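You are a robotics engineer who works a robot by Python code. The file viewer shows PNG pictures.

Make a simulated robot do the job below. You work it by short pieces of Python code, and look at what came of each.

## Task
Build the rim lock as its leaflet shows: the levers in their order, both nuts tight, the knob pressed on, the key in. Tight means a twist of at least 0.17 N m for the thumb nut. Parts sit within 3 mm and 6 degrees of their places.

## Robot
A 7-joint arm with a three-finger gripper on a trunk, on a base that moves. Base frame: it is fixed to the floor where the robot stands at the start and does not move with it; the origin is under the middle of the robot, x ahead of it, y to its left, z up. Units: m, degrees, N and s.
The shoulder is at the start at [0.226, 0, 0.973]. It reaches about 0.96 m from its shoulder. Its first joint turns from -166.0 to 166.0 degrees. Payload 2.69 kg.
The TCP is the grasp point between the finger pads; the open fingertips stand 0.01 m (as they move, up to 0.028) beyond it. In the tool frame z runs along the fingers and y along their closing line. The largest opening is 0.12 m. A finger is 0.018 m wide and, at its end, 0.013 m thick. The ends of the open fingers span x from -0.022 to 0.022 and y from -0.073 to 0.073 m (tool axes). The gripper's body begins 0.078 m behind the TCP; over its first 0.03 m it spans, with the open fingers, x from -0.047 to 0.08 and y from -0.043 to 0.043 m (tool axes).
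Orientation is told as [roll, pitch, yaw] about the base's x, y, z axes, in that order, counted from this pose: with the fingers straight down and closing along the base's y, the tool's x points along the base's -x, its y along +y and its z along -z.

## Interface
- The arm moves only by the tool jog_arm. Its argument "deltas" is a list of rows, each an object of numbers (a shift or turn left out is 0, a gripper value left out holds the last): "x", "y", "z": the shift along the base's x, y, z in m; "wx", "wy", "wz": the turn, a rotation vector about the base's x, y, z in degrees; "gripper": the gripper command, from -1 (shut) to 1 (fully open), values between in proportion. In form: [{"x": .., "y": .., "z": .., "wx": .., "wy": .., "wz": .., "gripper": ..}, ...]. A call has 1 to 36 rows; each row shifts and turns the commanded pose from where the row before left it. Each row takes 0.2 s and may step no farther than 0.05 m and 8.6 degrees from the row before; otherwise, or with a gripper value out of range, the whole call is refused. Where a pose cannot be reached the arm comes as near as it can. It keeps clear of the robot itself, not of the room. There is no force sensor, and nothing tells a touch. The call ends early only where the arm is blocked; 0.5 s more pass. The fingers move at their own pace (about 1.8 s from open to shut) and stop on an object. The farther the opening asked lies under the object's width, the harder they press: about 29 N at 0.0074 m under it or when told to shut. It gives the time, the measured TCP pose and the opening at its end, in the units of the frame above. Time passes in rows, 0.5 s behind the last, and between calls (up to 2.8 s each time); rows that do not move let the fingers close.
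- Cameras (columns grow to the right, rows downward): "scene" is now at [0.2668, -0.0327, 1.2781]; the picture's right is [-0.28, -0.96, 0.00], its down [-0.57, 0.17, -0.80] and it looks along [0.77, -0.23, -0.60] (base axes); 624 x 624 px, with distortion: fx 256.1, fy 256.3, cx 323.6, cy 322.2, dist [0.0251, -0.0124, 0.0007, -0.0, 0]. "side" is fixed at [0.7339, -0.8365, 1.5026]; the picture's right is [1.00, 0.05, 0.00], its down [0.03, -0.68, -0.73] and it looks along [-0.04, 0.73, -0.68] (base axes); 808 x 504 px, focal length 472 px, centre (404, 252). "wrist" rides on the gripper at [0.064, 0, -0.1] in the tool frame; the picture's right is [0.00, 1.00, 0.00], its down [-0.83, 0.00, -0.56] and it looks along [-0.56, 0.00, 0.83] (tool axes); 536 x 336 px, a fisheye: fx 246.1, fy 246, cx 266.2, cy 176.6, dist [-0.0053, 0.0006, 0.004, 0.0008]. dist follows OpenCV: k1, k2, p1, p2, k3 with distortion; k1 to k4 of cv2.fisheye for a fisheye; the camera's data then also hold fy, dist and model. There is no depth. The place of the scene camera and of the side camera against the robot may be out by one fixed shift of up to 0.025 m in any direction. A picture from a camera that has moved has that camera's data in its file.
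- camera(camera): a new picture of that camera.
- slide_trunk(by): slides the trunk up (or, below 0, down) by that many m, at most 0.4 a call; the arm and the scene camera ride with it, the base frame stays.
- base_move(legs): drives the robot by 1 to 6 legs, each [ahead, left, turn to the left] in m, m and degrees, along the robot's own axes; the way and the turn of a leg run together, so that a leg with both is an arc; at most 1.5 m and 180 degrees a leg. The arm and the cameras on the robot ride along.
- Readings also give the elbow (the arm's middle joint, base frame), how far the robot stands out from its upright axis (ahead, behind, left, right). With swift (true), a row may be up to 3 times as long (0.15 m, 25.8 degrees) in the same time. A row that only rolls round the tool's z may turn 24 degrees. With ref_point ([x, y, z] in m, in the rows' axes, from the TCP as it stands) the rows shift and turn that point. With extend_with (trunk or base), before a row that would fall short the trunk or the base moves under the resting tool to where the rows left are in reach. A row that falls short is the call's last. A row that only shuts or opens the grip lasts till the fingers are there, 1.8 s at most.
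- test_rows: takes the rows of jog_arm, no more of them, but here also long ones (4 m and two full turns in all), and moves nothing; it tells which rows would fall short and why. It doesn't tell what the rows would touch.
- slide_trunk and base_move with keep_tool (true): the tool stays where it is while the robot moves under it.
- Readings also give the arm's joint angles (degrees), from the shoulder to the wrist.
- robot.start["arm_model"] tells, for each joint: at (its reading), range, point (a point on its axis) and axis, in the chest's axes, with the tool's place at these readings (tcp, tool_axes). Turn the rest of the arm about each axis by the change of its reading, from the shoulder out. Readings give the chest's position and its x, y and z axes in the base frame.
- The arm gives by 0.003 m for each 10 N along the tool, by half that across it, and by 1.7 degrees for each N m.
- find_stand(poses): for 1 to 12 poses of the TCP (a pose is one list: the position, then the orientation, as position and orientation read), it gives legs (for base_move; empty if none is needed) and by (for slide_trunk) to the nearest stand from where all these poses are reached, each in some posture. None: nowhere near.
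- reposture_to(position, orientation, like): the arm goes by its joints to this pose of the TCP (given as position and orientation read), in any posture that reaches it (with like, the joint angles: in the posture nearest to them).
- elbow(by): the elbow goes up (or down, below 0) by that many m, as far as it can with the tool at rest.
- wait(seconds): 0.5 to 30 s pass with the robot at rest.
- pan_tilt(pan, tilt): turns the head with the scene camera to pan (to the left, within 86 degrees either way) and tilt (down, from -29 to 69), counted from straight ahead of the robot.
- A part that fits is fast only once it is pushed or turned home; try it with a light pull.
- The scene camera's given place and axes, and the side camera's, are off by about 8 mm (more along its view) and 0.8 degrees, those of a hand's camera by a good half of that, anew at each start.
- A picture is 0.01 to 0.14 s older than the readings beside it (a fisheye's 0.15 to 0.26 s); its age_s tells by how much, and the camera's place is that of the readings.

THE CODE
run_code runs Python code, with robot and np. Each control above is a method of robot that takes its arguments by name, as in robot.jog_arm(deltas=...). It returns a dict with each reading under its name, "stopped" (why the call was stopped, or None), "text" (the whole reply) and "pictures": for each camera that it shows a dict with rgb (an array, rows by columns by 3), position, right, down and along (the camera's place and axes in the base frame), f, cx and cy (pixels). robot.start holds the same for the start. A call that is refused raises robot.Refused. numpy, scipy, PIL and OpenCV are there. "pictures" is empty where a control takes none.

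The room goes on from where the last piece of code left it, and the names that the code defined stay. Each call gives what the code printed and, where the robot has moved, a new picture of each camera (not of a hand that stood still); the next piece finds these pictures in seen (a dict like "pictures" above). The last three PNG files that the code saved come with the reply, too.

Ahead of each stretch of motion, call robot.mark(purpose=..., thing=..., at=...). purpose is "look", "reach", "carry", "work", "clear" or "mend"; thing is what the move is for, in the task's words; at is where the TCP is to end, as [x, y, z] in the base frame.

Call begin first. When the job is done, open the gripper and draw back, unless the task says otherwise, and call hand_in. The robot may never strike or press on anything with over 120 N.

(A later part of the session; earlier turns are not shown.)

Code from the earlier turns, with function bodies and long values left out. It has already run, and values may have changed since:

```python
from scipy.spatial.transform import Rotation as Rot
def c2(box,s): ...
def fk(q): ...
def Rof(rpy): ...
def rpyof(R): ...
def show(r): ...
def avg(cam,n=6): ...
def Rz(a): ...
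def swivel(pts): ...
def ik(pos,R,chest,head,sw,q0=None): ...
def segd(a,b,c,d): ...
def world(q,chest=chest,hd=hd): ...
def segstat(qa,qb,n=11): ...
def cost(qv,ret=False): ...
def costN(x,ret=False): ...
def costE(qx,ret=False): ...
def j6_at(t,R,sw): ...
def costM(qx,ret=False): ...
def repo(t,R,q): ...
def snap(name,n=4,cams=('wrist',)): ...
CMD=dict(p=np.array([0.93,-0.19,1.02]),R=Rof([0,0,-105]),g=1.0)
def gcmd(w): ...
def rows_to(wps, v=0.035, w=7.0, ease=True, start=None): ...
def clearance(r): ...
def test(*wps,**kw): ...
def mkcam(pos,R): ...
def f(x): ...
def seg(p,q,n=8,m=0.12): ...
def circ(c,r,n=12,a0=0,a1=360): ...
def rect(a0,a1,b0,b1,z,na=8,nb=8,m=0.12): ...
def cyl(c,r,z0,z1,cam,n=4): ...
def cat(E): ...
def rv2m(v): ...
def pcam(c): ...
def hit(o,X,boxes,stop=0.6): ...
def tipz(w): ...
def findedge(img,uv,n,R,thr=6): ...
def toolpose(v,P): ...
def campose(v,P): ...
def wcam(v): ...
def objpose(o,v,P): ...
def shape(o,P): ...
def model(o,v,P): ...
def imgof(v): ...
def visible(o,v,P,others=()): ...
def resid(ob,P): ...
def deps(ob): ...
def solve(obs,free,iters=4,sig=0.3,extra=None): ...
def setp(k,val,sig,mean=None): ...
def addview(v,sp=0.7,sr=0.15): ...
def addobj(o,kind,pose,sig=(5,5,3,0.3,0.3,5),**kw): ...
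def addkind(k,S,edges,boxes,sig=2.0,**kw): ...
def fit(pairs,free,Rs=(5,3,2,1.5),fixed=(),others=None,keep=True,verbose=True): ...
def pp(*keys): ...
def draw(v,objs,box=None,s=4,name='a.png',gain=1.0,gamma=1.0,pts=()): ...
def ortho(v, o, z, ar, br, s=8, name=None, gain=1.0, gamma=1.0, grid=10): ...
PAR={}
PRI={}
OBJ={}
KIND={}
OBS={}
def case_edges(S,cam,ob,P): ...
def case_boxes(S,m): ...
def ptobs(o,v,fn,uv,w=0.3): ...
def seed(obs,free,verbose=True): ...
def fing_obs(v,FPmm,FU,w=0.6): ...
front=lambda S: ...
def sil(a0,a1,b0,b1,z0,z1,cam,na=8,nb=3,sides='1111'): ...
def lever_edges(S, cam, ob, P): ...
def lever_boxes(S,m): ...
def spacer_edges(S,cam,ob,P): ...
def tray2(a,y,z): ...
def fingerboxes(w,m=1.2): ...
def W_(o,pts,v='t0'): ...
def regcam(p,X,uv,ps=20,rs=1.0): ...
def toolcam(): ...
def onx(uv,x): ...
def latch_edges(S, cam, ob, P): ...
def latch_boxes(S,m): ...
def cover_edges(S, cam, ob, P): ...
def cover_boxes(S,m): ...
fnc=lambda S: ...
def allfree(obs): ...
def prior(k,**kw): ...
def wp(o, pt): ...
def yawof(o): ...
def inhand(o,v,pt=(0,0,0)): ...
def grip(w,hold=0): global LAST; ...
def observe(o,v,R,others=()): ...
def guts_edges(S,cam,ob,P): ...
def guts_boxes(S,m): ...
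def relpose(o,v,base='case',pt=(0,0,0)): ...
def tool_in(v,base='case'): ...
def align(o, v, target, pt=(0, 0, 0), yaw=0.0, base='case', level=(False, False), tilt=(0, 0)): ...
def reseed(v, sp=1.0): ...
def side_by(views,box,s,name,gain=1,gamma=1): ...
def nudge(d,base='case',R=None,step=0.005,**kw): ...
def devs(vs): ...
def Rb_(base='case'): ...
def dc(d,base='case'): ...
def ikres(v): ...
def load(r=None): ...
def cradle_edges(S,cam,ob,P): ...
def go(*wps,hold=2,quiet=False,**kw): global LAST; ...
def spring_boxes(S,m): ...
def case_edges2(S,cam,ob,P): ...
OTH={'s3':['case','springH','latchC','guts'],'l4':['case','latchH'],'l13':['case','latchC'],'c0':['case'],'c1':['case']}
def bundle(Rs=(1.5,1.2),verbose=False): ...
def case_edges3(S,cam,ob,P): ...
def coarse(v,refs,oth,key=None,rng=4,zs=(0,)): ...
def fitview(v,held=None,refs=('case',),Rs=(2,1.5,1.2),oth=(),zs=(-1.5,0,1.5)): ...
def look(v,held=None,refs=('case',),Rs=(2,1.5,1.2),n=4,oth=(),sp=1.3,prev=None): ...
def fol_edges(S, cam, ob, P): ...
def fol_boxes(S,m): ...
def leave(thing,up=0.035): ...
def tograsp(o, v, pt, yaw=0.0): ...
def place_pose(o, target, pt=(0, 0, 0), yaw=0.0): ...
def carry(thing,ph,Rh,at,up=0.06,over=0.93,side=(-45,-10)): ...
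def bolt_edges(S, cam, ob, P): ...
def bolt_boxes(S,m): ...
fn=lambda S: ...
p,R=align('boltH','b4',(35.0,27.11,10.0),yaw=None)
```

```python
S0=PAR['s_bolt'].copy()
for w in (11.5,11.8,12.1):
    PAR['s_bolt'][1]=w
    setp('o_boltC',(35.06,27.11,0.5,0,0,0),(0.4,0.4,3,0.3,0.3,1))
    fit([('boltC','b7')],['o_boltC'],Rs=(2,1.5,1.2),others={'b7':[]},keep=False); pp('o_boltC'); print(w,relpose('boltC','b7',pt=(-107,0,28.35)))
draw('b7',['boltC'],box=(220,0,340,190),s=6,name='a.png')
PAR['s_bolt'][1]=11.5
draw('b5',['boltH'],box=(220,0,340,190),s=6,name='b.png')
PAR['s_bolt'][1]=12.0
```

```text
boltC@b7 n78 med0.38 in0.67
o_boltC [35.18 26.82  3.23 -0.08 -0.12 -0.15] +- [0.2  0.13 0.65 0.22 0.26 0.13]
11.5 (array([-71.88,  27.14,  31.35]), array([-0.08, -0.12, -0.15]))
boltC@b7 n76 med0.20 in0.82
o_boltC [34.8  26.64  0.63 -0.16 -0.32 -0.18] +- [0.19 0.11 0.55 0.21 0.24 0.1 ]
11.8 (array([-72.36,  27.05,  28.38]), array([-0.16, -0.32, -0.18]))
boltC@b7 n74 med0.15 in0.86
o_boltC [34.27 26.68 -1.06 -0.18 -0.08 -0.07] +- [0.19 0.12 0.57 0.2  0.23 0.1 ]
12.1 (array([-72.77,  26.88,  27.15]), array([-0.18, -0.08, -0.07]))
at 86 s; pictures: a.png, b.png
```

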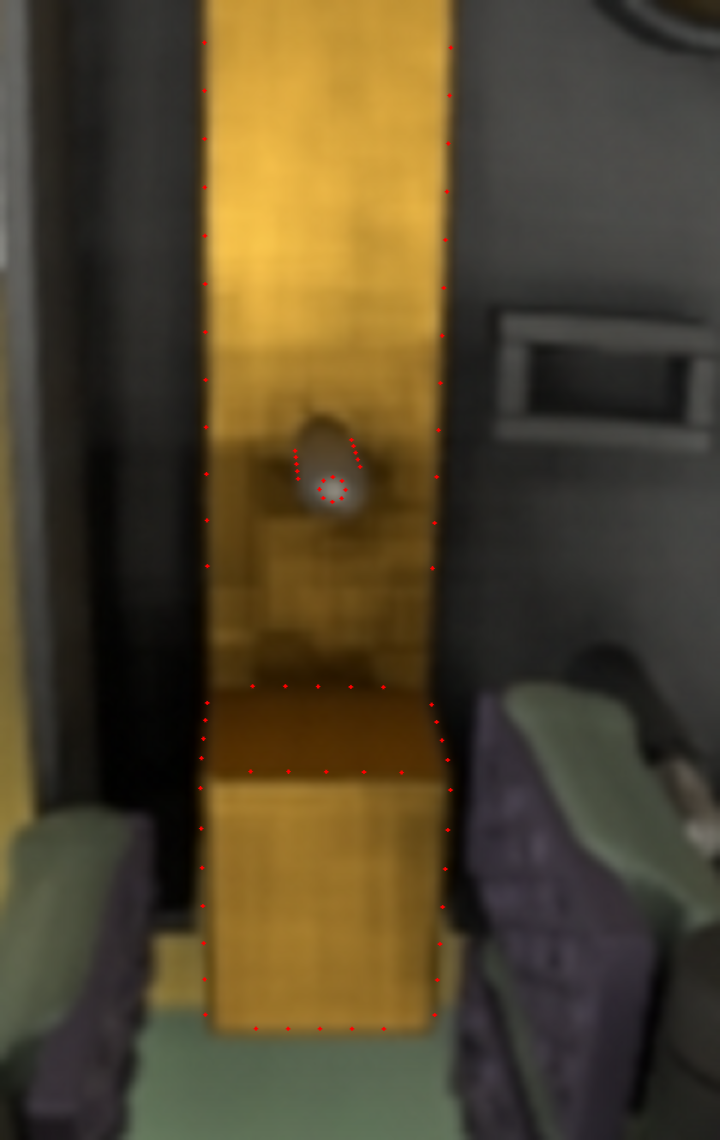

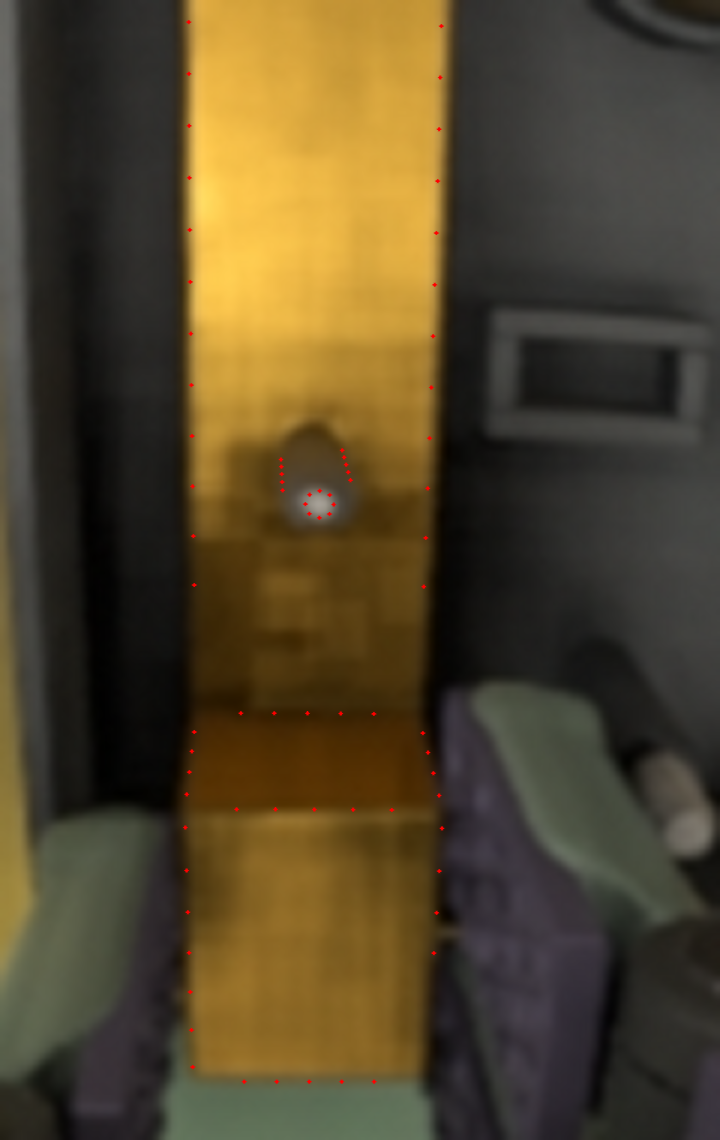

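```python
PAR['s_bolt'][1]=11.85; setp('o_boltC',(35.0,26.8,0.6,0,0,0),(0.3,0.3,0.5,0.2,0.2,0.3))
ims=[]
for v in ('b0','f1','t0'):
    ortho(v,'sp3',-2.5,(-120,170),(-170,130),s=3,name='o_%s.png'%v,grid=20)
```

```text
at 86 s; pictures: o_b0.png, o_f1.png, o_t0.png
```

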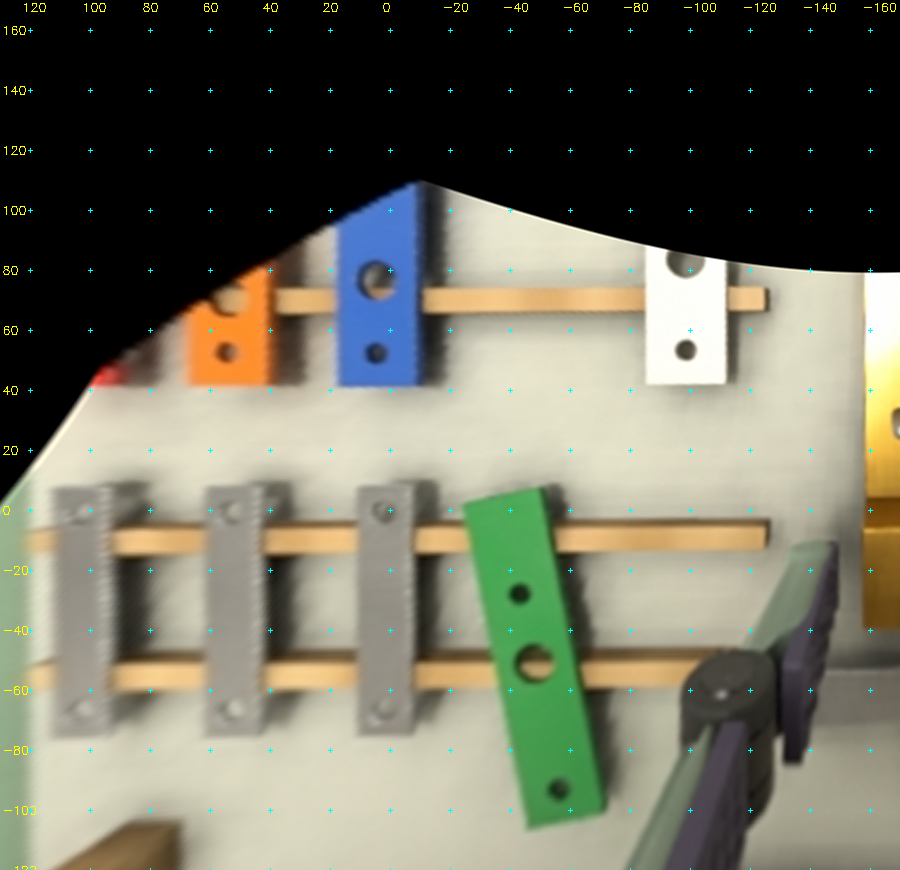

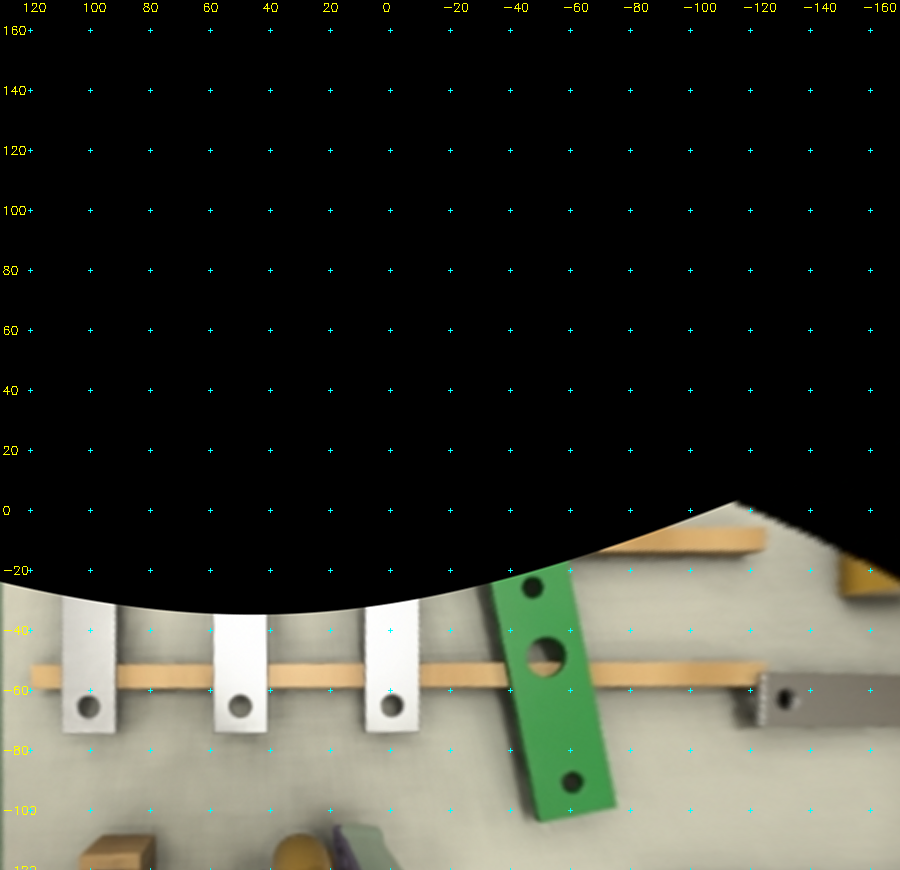

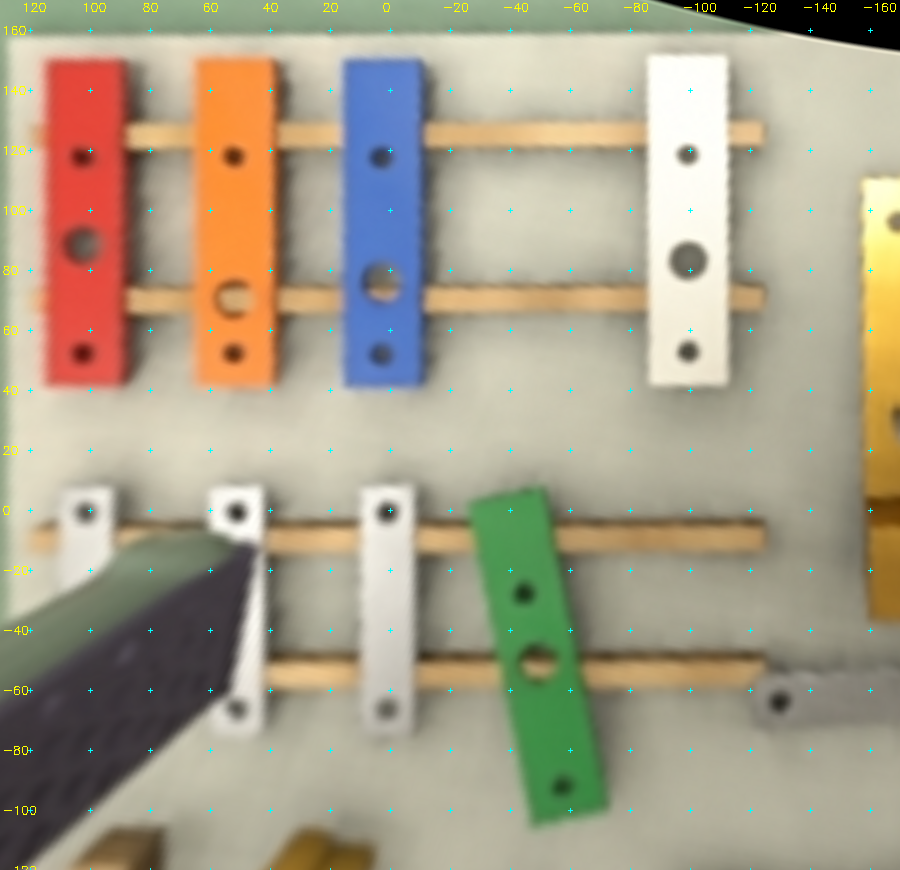

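```python
print(KIND['spacer'].keys(), KIND['none'])
import dis
def rail_edges(S,cam,ob,P):
    E=[]
    for k in ('a1','a2','a3','a4'):
        for s in (-1,1): E.append(seg((S[k]+s*S['w'],-122,0),(S[k]+s*S['w'],118,0),40,.01))
        E.append(seg((S[k]-S['w'],S['ye'],0),(S[k]+S['w'],S['ye'],0),3,.2))
    return E
def rail_boxes(S,m): return [(S[k]-S['w']-m,S[k]+S['w']+m,S['ye']-m,121+m,-8-m,m) for k in ('a1','a2','a3','a4')]
addkind('rail',dict(a1=-55,a2=-9.5,a3=70,a4=125,w=4,ye=-125),rail_edges,rail_boxes,sig=1.5)
x=PAR['o_sp3'].copy(); x[2]=814.8; x[3:5]=0; x[5]=85.55
addobj('rail','rail',x,(0.01,0.01,2,0.1,0.1,0.5))
print([(k,OTH.get(k[1])) for k in OBS if k[0] in ('green','white','sp3','blue','sp2')])
print(sorted(OBS.keys(),key=lambda k:k[1]))
for v in ('t0','b0','b1','f0','f1'): pp('v_'+v)
```

```text
dict_keys(['names', 'edges', 'boxes', 'deps']) {'names': ['x'], 'edges': None, 'boxes': <function <lambda> at 0x7fb10e5d3ce0>}
[(('blue', 't0'), None), (('blue', 'c0'), ['case']), (('white', 't0'), None), (('white', 'c0'), ['case']), (('green', 't0'), None), (('green', 'c0'), ['case']), (('white', 'c1'), ['case']), (('sp3', 't0'), None), (('green', 'l0'), None), (('green', 'f0'), ['cover', 'fol', 'cradle']), (('sp3', 'f0'), ['cover', 'fol', 'cradle']), (('green', 'f1'), ['cover', 'green', 'sp3']), (('sp3', 'f1'), ['cover', 'green', 'sp3']), (('white', 'b0'), ['white', 'bolt', 'cover', 'green']), (('green', 'b0'), ['white', 'bolt', 'cover', 'green']), (('white', 'b1'), ['white', 'cover', 'green']), (('green', 'b1'), ['white', 'cover', 'green'])]
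[('white', 'b0'), ('bolt', 'b0'), ('cover', 'b0'), ('green', 'b0'), ('white', 'b1'), ('cover', 'b1'), ('green', 'b1'), ('case', 'b2'), ('guts', 'b2'), ('case', 'b3'), ('guts', 'b3'), ('case', 'b4'), ('guts', 'b4'), ('case', 'b5'), ('guts', 'b5'), ('case', 'b6'), ('guts', 'b6'), ('case', 'b7'), ('guts', 'b7'), ('case', 'c0'), ('orange', 'c0'), ('blue', 'c0'), ('white', 'c0'), ('green', 'c0'), ('guts', 'c0'), ('bolt', 'c0'), ('case', 'c1'), ('white', 'c1'), ('guts', 'c1'), ('cover', 'f0'), ('fol', 'f0'), ('cradle', 'f0'), ('green', 'f0'), ('sp3', 'f0'), ('cover', 'f1'), ('green', 'f1'), ('sp3', 'f1'), ('case', 'f2'), ('guts', 'f2'), ('case', 'f3'), ('guts', 'f3'), ('case', 'f4'), ('guts', 'f4'), ('case', 'f5'), ('guts', 'f5'), ('latch', 'l0'), ('cover', 'l0'), ('green', 'l0'), ('fol', 'l0'), ('latch2', 'l1'), ('cover', 'l1'), ('case', 'l13'), ('latch2', 'l2'), ('cover', 'l2'), ('cradle', 'l2'), ('cover', 'l3'), ('cradle', 'l3'), ('case', 'l4'), ('guts', 'l4'), ('cover', 's0'), ('cradle', 's0'), ('fol', 's0'), ('cover', 's1'), ('cradle', 's1'), ('fol', 's1'), ('case', 's3'), ('guts', 's3'), ('case', 's4'), ('guts', 's4'), ('case', 's5'), ('guts', 's5'), ('case', 's6'), ('guts', 's6'), ('red', 't0'), ('orange', 't0'), ('blue', 't0'), ('white', 't0'), ('green', 't0'), ('sp3', 't0'), ('latch', 't0'), ('cover', 't0'), ('fol', 't0'), ('bolt', 't0')]
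v_t0 [ 0.26  1.1   0.37  0.04  0.14 -0.1 ] +- [0.44 0.41 0.39 0.07 0.09 0.06]
v_b0 [-0.    2.06 -2.16  0.11  0.17 -0.1 ] +- [0.31 0.34 0.36 0.1  0.12 0.07]
v_b1 [ 0.07  3.05 -2.03 -0.02  0.18 -0.16] +- [0.11 0.13 0.3  0.1  0.09 0.05]
v_f0 [ 0.13  0.61 -0.41  0.15  0.1  -0.16] +- [0.34 0.37 0.36 0.09 0.08 0.07]
v_f1 [ 0.28  1.49 -1.26  0.15  0.07  0.1 ] +- [0.34 0.36 0.43 0.09 0.1  0.07]
at 86 s; pictures: none, as the robot has not moved
```

```python
x3=PAR['o_sp3']; d=Rz(85.55)@np.array([0,50,0.])
setp('o_sp2',np.r_[x3[:3]+d,0,0,85.55],(2,2,1.5,0.2,0.2,1)); setp('o_sp1',np.r_[x3[:3]+2*d,0,0,85.55],(2,2,1.5,0.2,0.2,1))
TR=['red','orange','blue','white','green','sp1','sp2','sp3']
for o in ('red','orange','blue'):
    x=PAR['o_'+o].copy(); PRI['o_'+o][0][2]=817.7; PRI['o_'+o][1][2]=0.4
prior('lever',t=(3.0,0.3)); prior('spacer',t=(2.0,0.3))
PAR['s_lever'][4]=3.0; PAR['s_spacer'][2]=2.0
for v in ('t0','b0','b1','f0','f1','l0'): OTH[v]=list(set((OTH.get(v) or [])+TR+['rail']))
prs=[('rail',v) for v in ('t0','b0','b1','f0','f1')]+[(o,v) for o in ('sp1','sp2') for v in ('f0','f1')]+[('sp1','t0'),('sp2','b0'),('sp3','b0'),('blue','b0')]
fit(prs,['o_rail','s_rail','o_sp1','o_sp2'],Rs=(2.5,1.5,1.2),others=OTH)
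pp('o_rail','s_rail','o_sp1','o_sp2')
TV=('t0','b0','b1','f0','f1','l0')
pairs=[k for k in OBS if k[1] in TV and k[0] in TR+['rail','cover','bolt','fol','cradle']]
fr=['v_'+v for v in TV]+['o_'+o for o in TR+['rail']]+['s_rail','s_lever','s_spacer']
fit(pairs,fr,Rs=(1.5,1.2),others=OTH); pp(*fr)
draw('b0',TR+['rail'],box=(60,0,300,240),s=4,name='a.png'); draw('f0',TR+['rail'],box=(170,0,450,160),s=4,name='b.png')
```

```text
rail@t0 n181 med0.13 in0.97 | rail@b0 n120 med0.17 in0.93 | rail@b1 n113 med0.11 in0.97 | rail@f0 n68 med0.07 in1.00 | rail@f1 n70 med0.08 in1.00 | sp1@f0 n31 med0.18 in0.87 | sp1@f1 n31 med0.19 in0.84 | sp2@f0 n30 med0.10 in1.00 | sp2@f1 n28 med0.16 in1.00 | sp1@t0 n20 med0.38 in0.85 | sp2@b0 n59 med0.12 in0.86 | sp3@b0 n58 med0.23 in0.83 | blue@b0 n44 med0.17 in0.91
o_rail [ 794.21 -231.4   814.49   -0.02    0.04   85.71] +- [0.01 0.01 0.1  0.05 0.08 0.02]
s_rail {'a1': -54.94, 'a2': -9.97, 'a3': 70.04, 'a4': 125.15, 'w': 3.89, 'ye': -124.93}
o_sp1 [ 693.82 -223.99  815.68   -0.05   -0.06   85.78] +- [0.36 0.08 0.58 0.2  0.19 0.23]
o_sp2 [ 744.46 -227.57  816.97   -0.01    0.01   85.52] +- [0.19 0.06 0.16 0.19 0.16 0.19]
red@t0 n86 med0.19 in0.74 | orange@t0 n86 med0.24 in0.81 | blue@t0 n86 med0.16 in0.74 | white@t0 n86 med0.19 in1.00 | green@t0 n86 med0.26 in0.73 | sp3@t0 n60 med0.22 in0.92 | cover@l0 n82 med0.11 in0.99 | cover@t0 n133 med0.13 in0.98 | green@l0 n22 med0.21 in0.73 | fol@l0 n65 med0.13 in0.82 | fol@t0 n60 med0.18 in0.92 | cover@f0 n81 med0.08 in0.95 | fol@f0 n57 med0.20 in0.86 | cradle@f0 n24 med0.19 in0.96 | green@f0 n69 med0.15 in0.78 | sp3@f0 n30 med0.07 in0.97 | cover@f1 n84 med0.08 in0.92 | green@f1 n64 med0.13 in0.84 | sp3@f1 n30 med0.10 in1.00 | bolt@t0 n106 med0.18 in0.91 | white@b0 n36 med0.25 in0.92 | bolt@b0 n79 med0.28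 in0.75 | cover@b0 n48 med0.11 in0.96 | green@b0 n78 med0.09 in0.85 | white@b1 n34 med0.16 in0.79 | cover@b1 n49 med0.18 in0.96 | green@b1 n71 med0.09 in0.94 | rail@t0 n173 med0.12 in0.99 | rail@b0 n120 med0.17 in0.93 | rail@b1 n113 med0.12 in0.96 | rail@f0 n68 med0.07 in1.00 | rail@f1 n70 med0.07 in1.00 | sp1@f0 n31 med0.11 in0.97 | sp1@f1 n30 med0.14 in0.97 | sp2@f0 n30 med0.09 in1.00 | sp2@f1 n28 med0.15 in1.00 | sp1@t0 n20 med0.31 in0.95 | sp2@b0 n57 med0.13 in0.91 | sp3@b0 n58 med0.14 in0.90 | blue@b0 n45 med0.11 in0.96
v_t0 [ 0.34  0.91  0.66  0.1   0.14 -0.11] +- [0.27 0.18 0.28 0.06 0.07 0.02]
v_b0 [-0.07  2.07 -1.86  0.19  0.13 -0.08] +- [0.07 0.08 0.19 0.06 0.07 0.02]
v_b1 [-0.13  3.08 -1.66  0.09  0.08 -0.12] +- [0.11 0.11 0.21 0.08 0.07 0.03]
v_f0 [ 0.1   0.7  -0.22  0.16  0.13 -0.16] +- [0.09 0.11 0.18 0.07 0.06 0.03]
v_f1 [ 0.27  1.6  -0.94  0.16  0.14  0.11] +- [0.1  0.11 0.19 0.07 0.07 0.03]
v_l0 [ 1.07  0.76  0.54 -0.1  -0.08  0.04] +- [0.18 0.15 0.16 0.1  0.09 0.03]
o_red [ 703.62 -106.03  817.48   -0.04   -0.02   85.43] +- [0.43 0.21 0.38 0.15 0.15 0.29]
o_orange [ 753.19 -109.93  817.53   -0.04   -0.01   85.15] +- [0.35 0.18 0.37 0.15 0.15 0.25]
o_blue [ 801.95 -114.18  817.75    0.01    0.01   85.42] +- [0.24 0.13 0.29 0.15 0.14 0.19]
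o_white [ 903.09 -121.19  819.24    0.02   -0.02   85.65] +- [0.16 0.11 0.4  0.15 0.15 0.13]
o_green [ 837.61 -261.06  817.93   -0.01    0.01   96.94] +- [0.09 0.08 0.14 0.14 0.08 0.08]
o_sp1 [ 694.03 -223.87  816.14   -0.05   -0.05   85.59] +- [0.37 0.14 0.61 0.2  0.2  0.22]
o_sp2 [ 744.37 -227.48  816.97    0.03    0.     85.52] +- [0.22 0.11 0.28 0.2  0.16 0.2 ]
o_sp3 [ 794.15 -231.28  817.01   -0.     -0.05   85.52] +- [0.15 0.1  0.21 0.15 0.12 0.14]
o_rail [ 794.21 -231.4   814.69   -0.05    0.03   85.72] +- [0.01 0.01 0.19 0.07 0.08 0.03]
s_rail {'a1': -54.84, 'a2': -9.93, 'a3': 70.09, 'a4': 125.18, 'w': 3.89, 'ye': -124.76}
s_lever {'D': 64.92, 'e': 10.92, 'tail': 32.79, 'w': 12.66, 't': 2.58, 'r': 3.33, 'R': 6.44, 'red': 29.22, 'orange': 47.06, 'blue': 41.11, 'white': 34.96, 'green': 23.14}
s_spacer {'e': 8.51, 'w': 8.56, 't': 1.44, 'r': 3.71}
at 86 s; pictures: a.png, b.png
```

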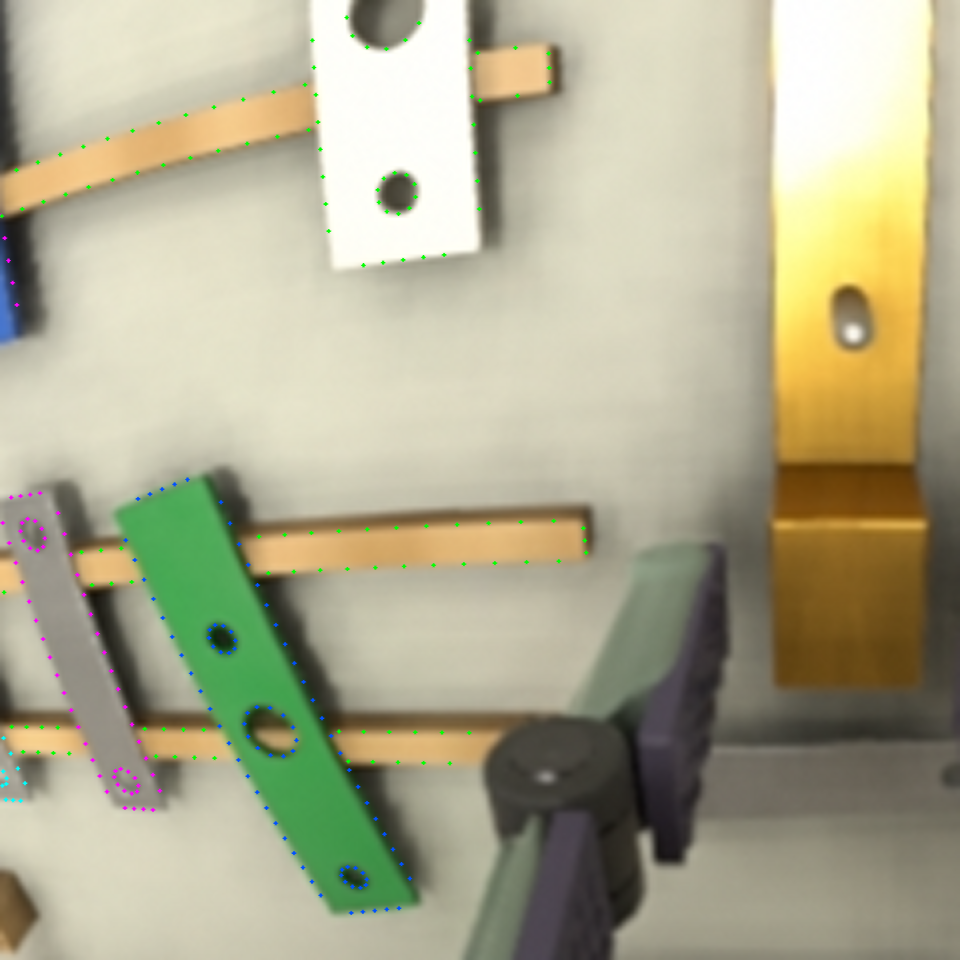

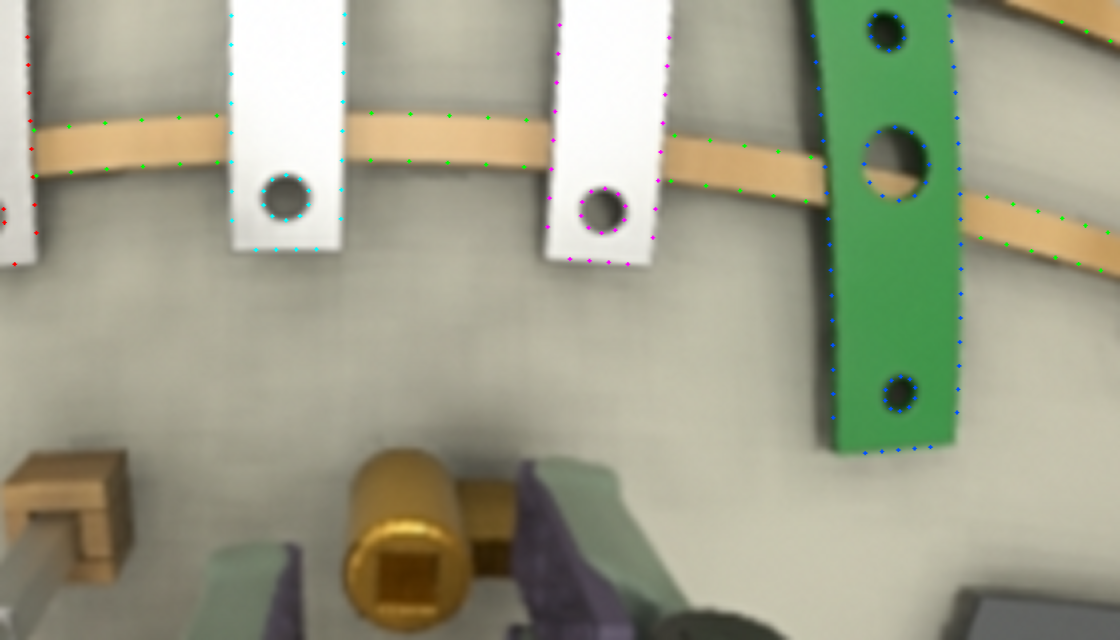

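```python
prior('lever',t=(3.0,0.1)); prior('spacer',t=(2.0,0.1)); PAR['s_lever'][4]=3.0; PAR['s_spacer'][2]=2.0
PRI['o_white'][0][2]=817.8; PRI['o_white'][1][2]=0.2; PAR['o_white'][2]=817.8
DEVT=np.array([0.0,0.002,-0.0015])
def fetch_wps(o,pt,w,hover=0.038,over=0.905,yaw=None,start=None):
    p=wp(o,pt)-DEVT; ph=p+[0,0,hover]; yw=yawof(o) if yaw is None else yaw; p0=(start or CMD)['p']
    d=ph-p0; L=np.linalg.norm(d[:2]); pm=p0+d*(1-0.045/L); pm[2]=max(over,ph[2]+0.025)
    y0=rpyof((start or CMD)['R'])[2]; dy=(yw-y0+180)%360-180
    p2=p0+d*(1-0.008/L); p2[2]=ph[2]+0.018
    return [(pm,y0+dy*0.92,gcmd(w),0.047),(p2,yw,None,0.035),(ph,None,None,0.02)],p
def fetch(thing,o,pt,w,ew=None,**kw):
    W,p=fetch_wps(o,pt,w,**kw); robot.mark(purpose='reach',thing=thing,at=[float(v) for v in p+[0,0,0.026]])
    return go(*W,**({'extend_with':ew} if ew else {}))
leave('dead bolt',0.04)
W,p=fetch_wps('green',(-33,0,0),0.034); t=test(*W)
if 'all' in t['text'].lower(): 
    fetch('green lever','green',(-33,0,0),0.034)
    look('g0',None,('green','rail','sp3'),oth=TR)
    print(tool_in('g0','green'),load())
    draw('g0',['green','rail','sp3'],box=(110,0,430,300),s=3,name='a.png')
```

```text
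every row is in reach
at 87 s; pictures: scene, wrist, side
```

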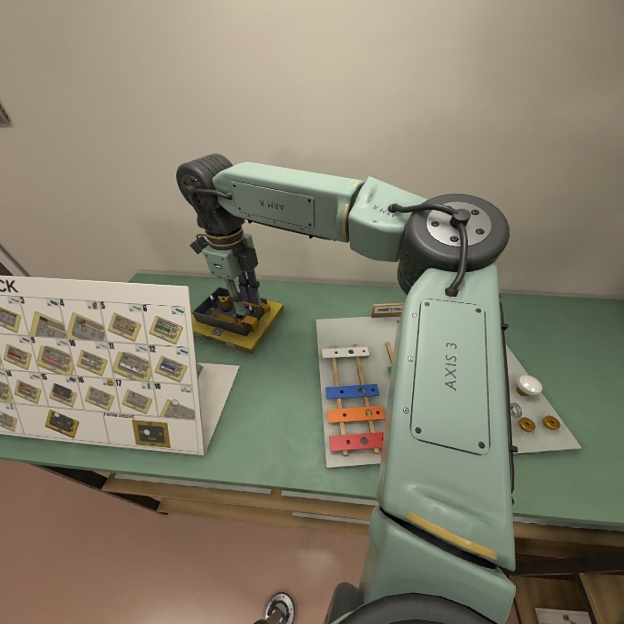

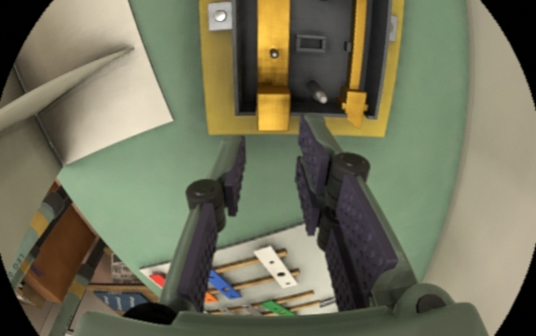

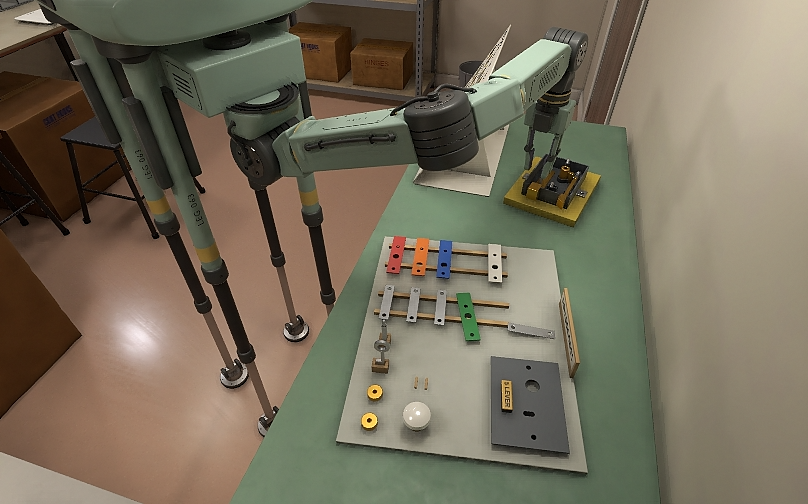

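```python
fetch('green lever','green',(-33,0,0),0.034)
look('g0',None,('green','rail','sp3'),oth=TR)
print(tool_in('g0','green'),load())
draw('g0',['green','rail','sp3'],box=(110,0,430,300),s=3,name='a.png')
```

```text
t 89.8 rows 14 stop None err [-1.5  2.9 -3.3] [-0.1 -0.2 -0.1] w 0.0335 q [49.3, 97.3, -84.2, 116.0, -81.1, 91.8, -70.3] chest 1.0247 [0.0, 0.0] leaf 0.374
green@g0 n85 med0.24 in0.76 | rail@g0 n86 med0.17 in0.90 | sp3@g0 n60 med0.23 in0.85
v_g0 [-0.93  2.44 -1.45  0.06  0.1  -0.14] +- [0.1  0.13 0.11 0.18 0.11 0.04]
(array([-32.46,   0.86,  38.05]), array([ 0.1 , -0.09, -0.14])) 2.4
at 90 s; pictures: scene, wrist, side, a.png
```

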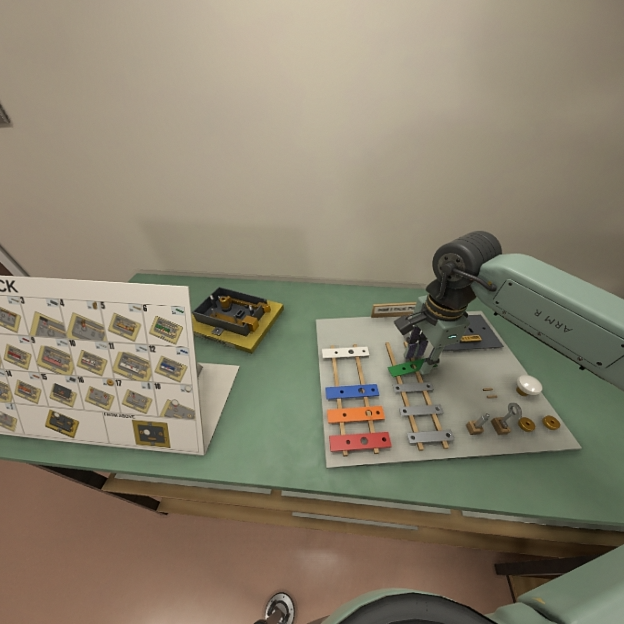

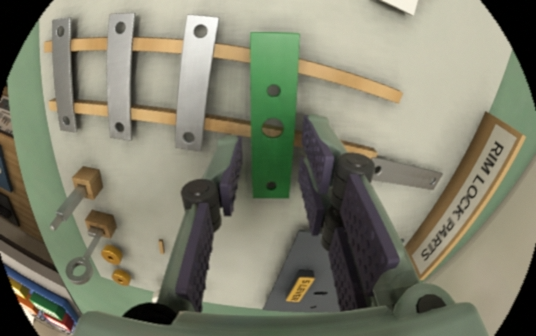

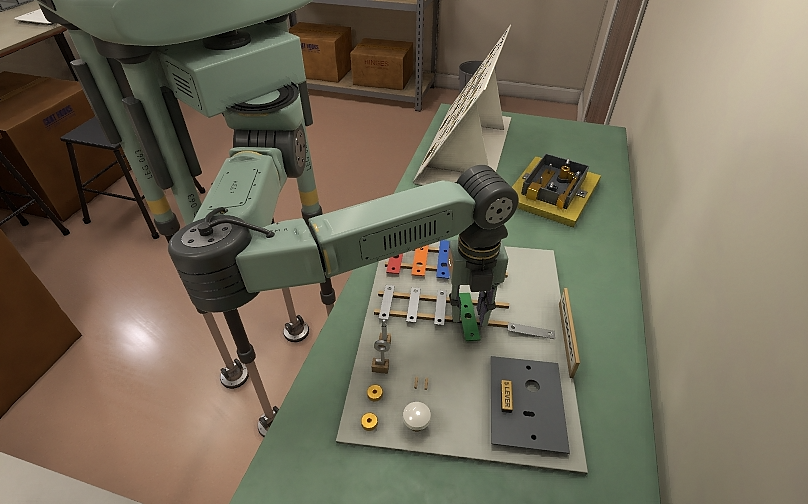

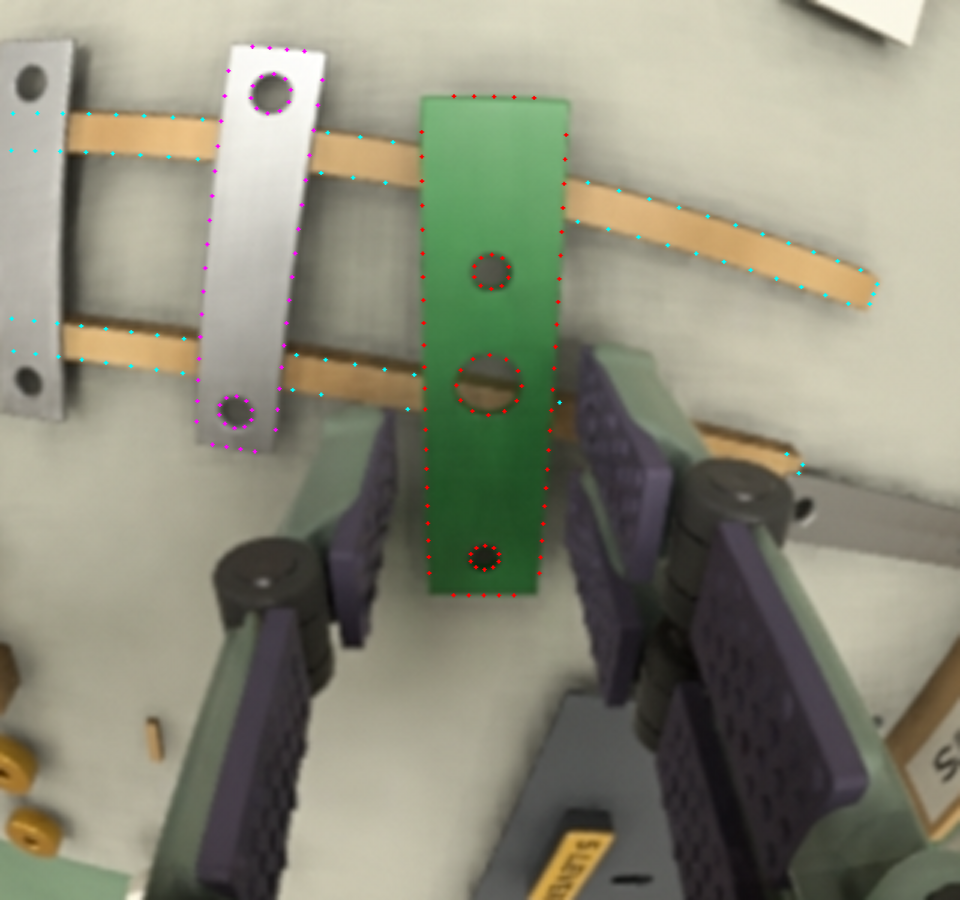

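```python
snap('g0',4,('side','scene'))
p,R=tograsp('green','g0',(-33,0,25.3)); print((p-CMD['p'])*1000)
go((p,R,None,0.007))
look('g1',None,('green','rail','sp3'),oth=TR)
print(tool_in('g1','green'),load())
draw('g1',['green','rail','sp3'],box=(190,60,350,240),s=6,name='a.png')
```

```text
[  0.9213  -0.4359 -12.7458]
t 90.7 rows 4 stop None err [-1.6  1.4  0.1] [-0.1 -0.1 -0.3] w 0.0342 q [49.0, 96.6, -85.5, 115.8, -82.2, 91.1, -70.2] chest 1.0249 [-0.0003, 0.0002] leaf 0.374
green@g1 n85 med0.31 in0.73 | rail@g1 n83 med0.18 in0.96 | sp3@g1 n58 med0.30 in0.78
v_g1 [-0.39  2.89  0.97 -0.03  0.04 -0.25] +- [0.07 0.08 0.11 0.14 0.09 0.04]
(array([-32.62,  -0.59,  27.72]), array([ 0.06,  0.01, -0.1 ])) 9.4
at 91 s; pictures: scene, wrist, side, a.png
```

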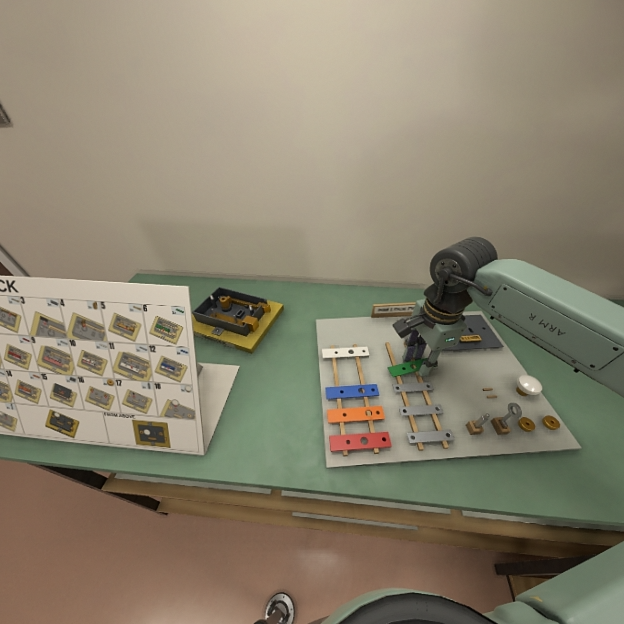

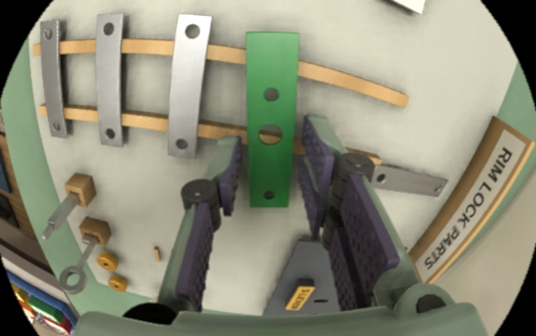

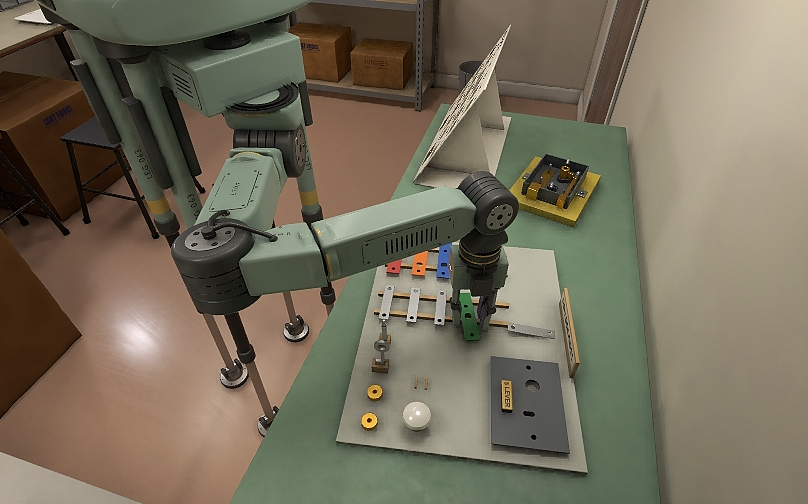

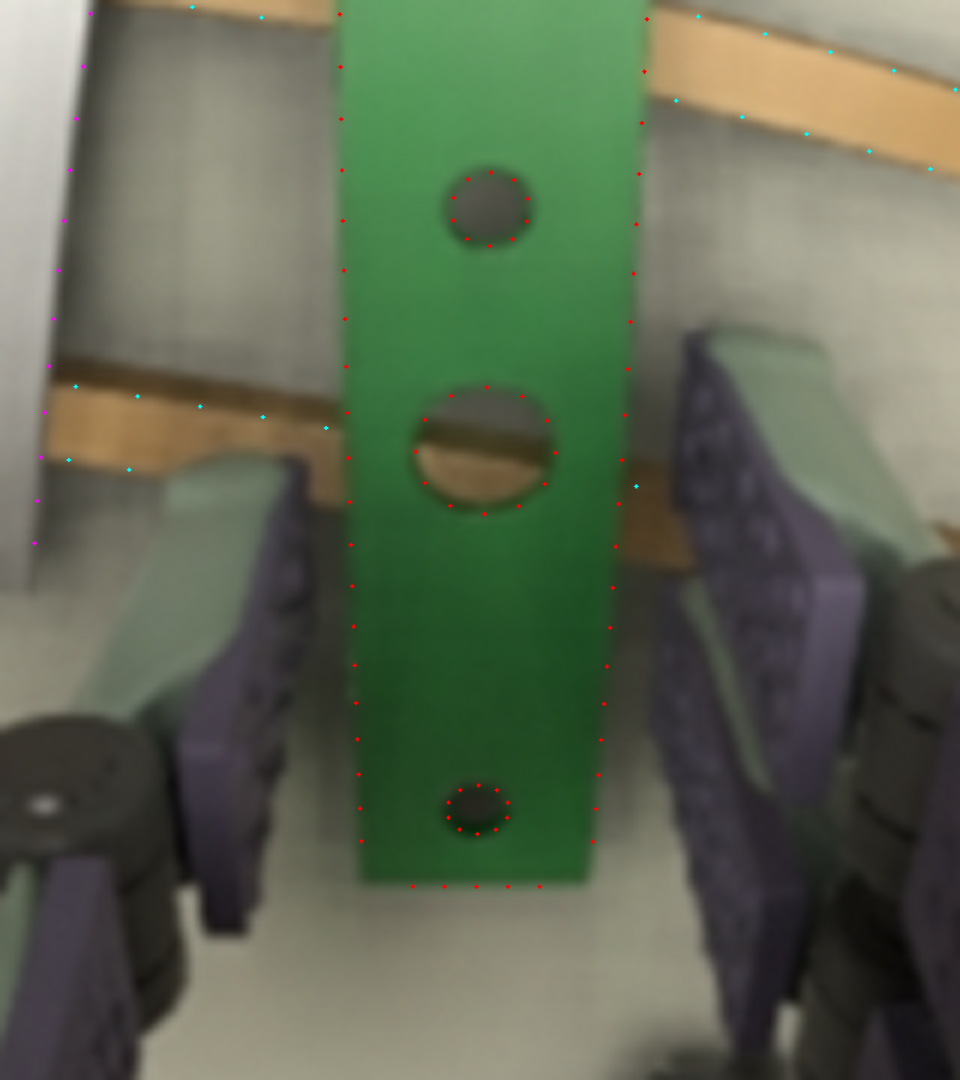

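```python
r=go((CMD['p']+[0,0,0.0019]+dc((0,0.5,0),'green'),None,gcmd(0.021),0.005),hold=3)
snap('g2'); addview('g2',0.8,0.2); fitview('g2',None,('rail','sp3'),oth=TR)
t_,e_=inhand('green','g2'); 
def mkheld(name,o,v,kind=None,pose=None,**kw):
    t_,e_=inhand(o,v); R=Rot.from_euler('xyz',e_,degrees=True).as_matrix(); rv=np.degrees(Rot.from_matrix(Rz(e_[2]).T@R).as_rotvec())
    ob=dict(OBJ[o]); k=ob.pop('kind'); ob.pop('on',None); ob['held']=True; ob['fm']=kw.get('fm',0.3)
    addobj(name,k,np.r_[t_,rv[:2],e_[2]] if pose is None else pose,kw.get('sig',(2,2,0.7,1.0,1.0,2)),**ob)
    fit([(name,v)],['o_'+name],Rs=(3,2,1.2),others={v:[]},keep=False); pp('o_'+name)
mkheld('greenH','green','g2'); print(tool_in('g2','green'),load())
draw('g2',['greenH'],box=(190,20,350,220),s=5,name='a.png')
```

```text
t 91.6 rows 4 stop None err [-1.2  1.4 -1.8] [ 0.1  0.1 -0.3] w 0.0259 q [48.9, 96.6, -85.5, 115.8, -82.0, 91.2, -70.2] chest 1.0247 [0.0, 0.0] leaf 0.374
rail@g2 n87 med0.17 in0.95 | sp3@g2 n59 med0.27 in0.80
v_g2 [ 0.05  2.99 -0.71  0.06  0.08 -0.24] +- [0.09 0.1  0.16 0.17 0.11 0.04]
greenH@g2 n74 med0.22 in0.77
o_greenH [ 32.85   0.42 -27.64  -0.42   0.02   0.59] +- [0.09 0.08 0.38 0.9  0.32 0.12]
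(array([-32.57,  -0.54,  27.94]), array([ 0.09, -0.08, -0.1 ])) 2.4
at 92 s; pictures: scene, wrist, side, a.png
```

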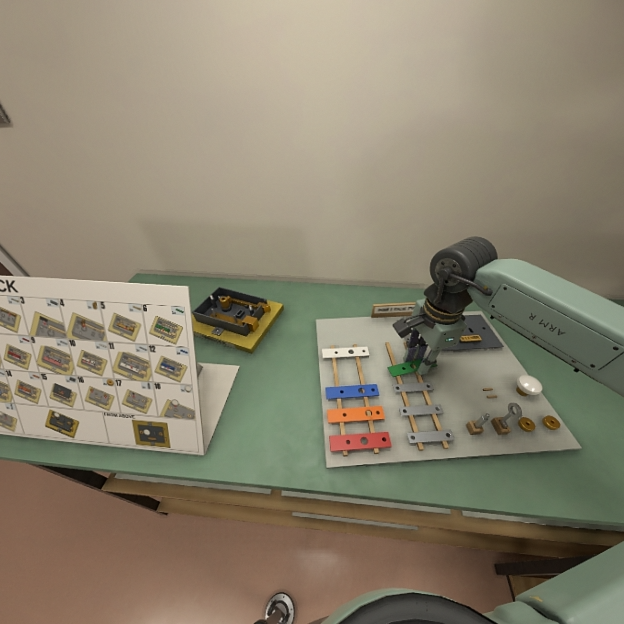

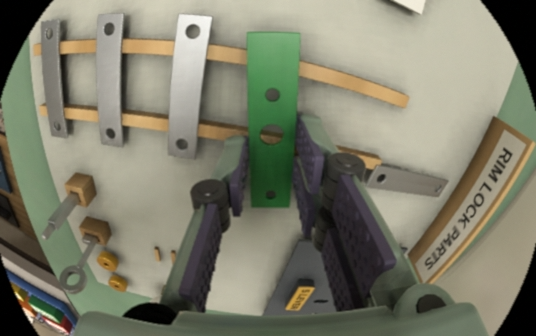

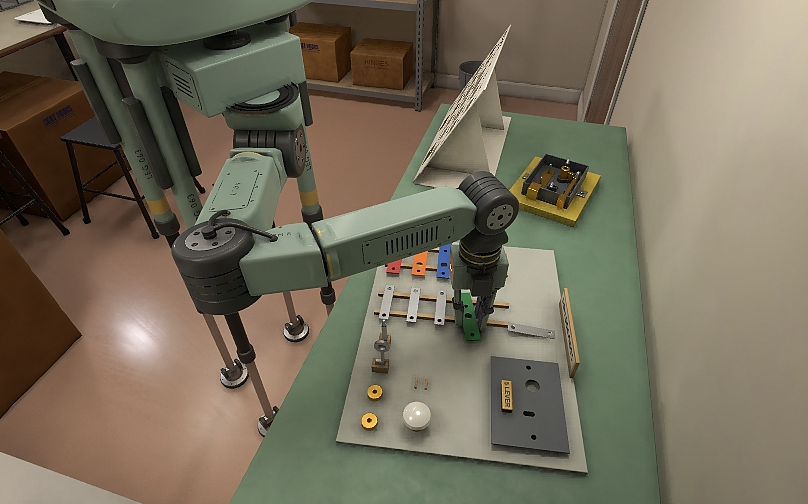

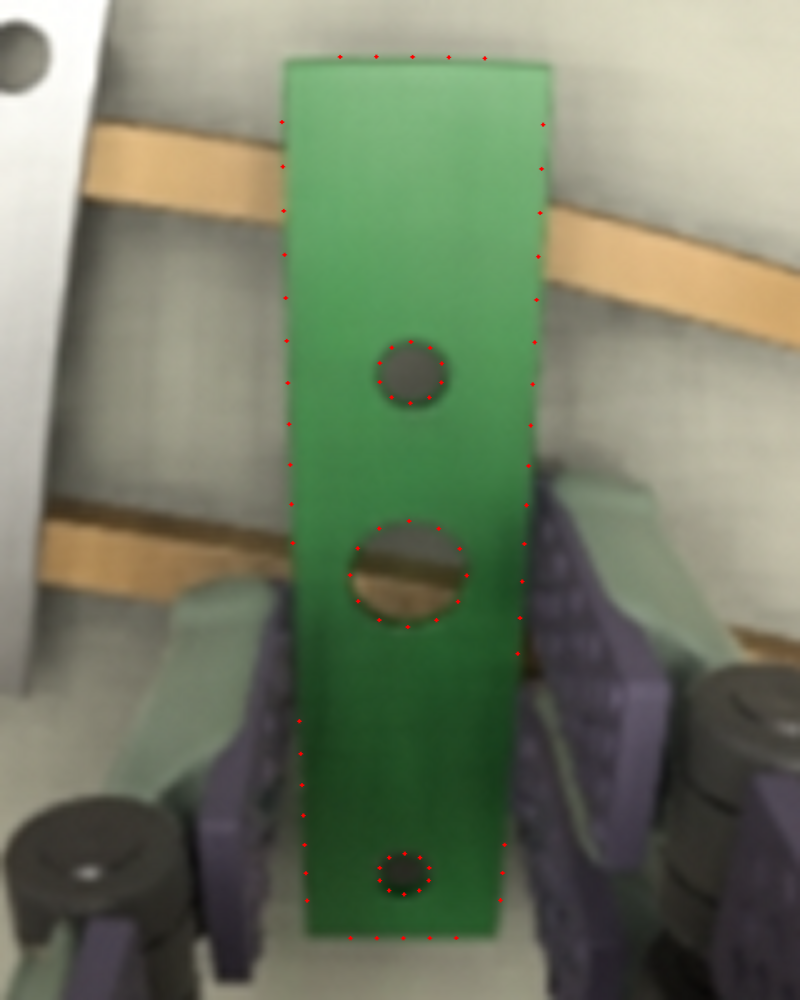

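```python
prior('lever',w=(13.0,0.03),r=(3.6,0.3),t=(3.0,0.03)); PAR['s_lever'][3]=13.0; PAR['s_lever'][5]=3.55
at,Rh=place_pose('greenH',(35.06,27.11,33.5))
robot.mark(purpose='carry',thing='green lever',at=[float(v) for v in at])
go((CMD['p']+[0,0,0.018],None,None,0.009))
snap('g3'); addview('g3',0.8,0.2); fitview('g3','greenH',('rail','sp3'),oth=[o for o in TR if o!='green'])
draw('g3',['greenH'],box=(190,20,350,220),s=5,name='a.png')
```

```text
t 92.5 rows 4 stop None err [-0.6  1.9 -1.8] [ 0.1  0.1 -0.3] w 0.0259 q [49.0, 97.9, -83.5, 115.2, -80.0, 92.5, -70.6] chest 1.0247 [0.0, -0.0001] leaf 0.374
rail@g3 n90 med0.17 in0.91 | sp3@g3 n60 med0.26 in0.78
greenH@g3 n72 med0.20 in0.83
o_greenH [ 32.73   0.18 -27.79  -0.32  -0.02   0.42] +- [0.08 0.06 0.31 0.88 0.26 0.1 ]
v_g3 [-0.17  2.44 -0.16  0.16  0.03 -0.2 ] +- [0.12 0.16 0.17 0.18 0.11 0.04]
at 93 s; pictures: scene, wrist, side, a.png
```

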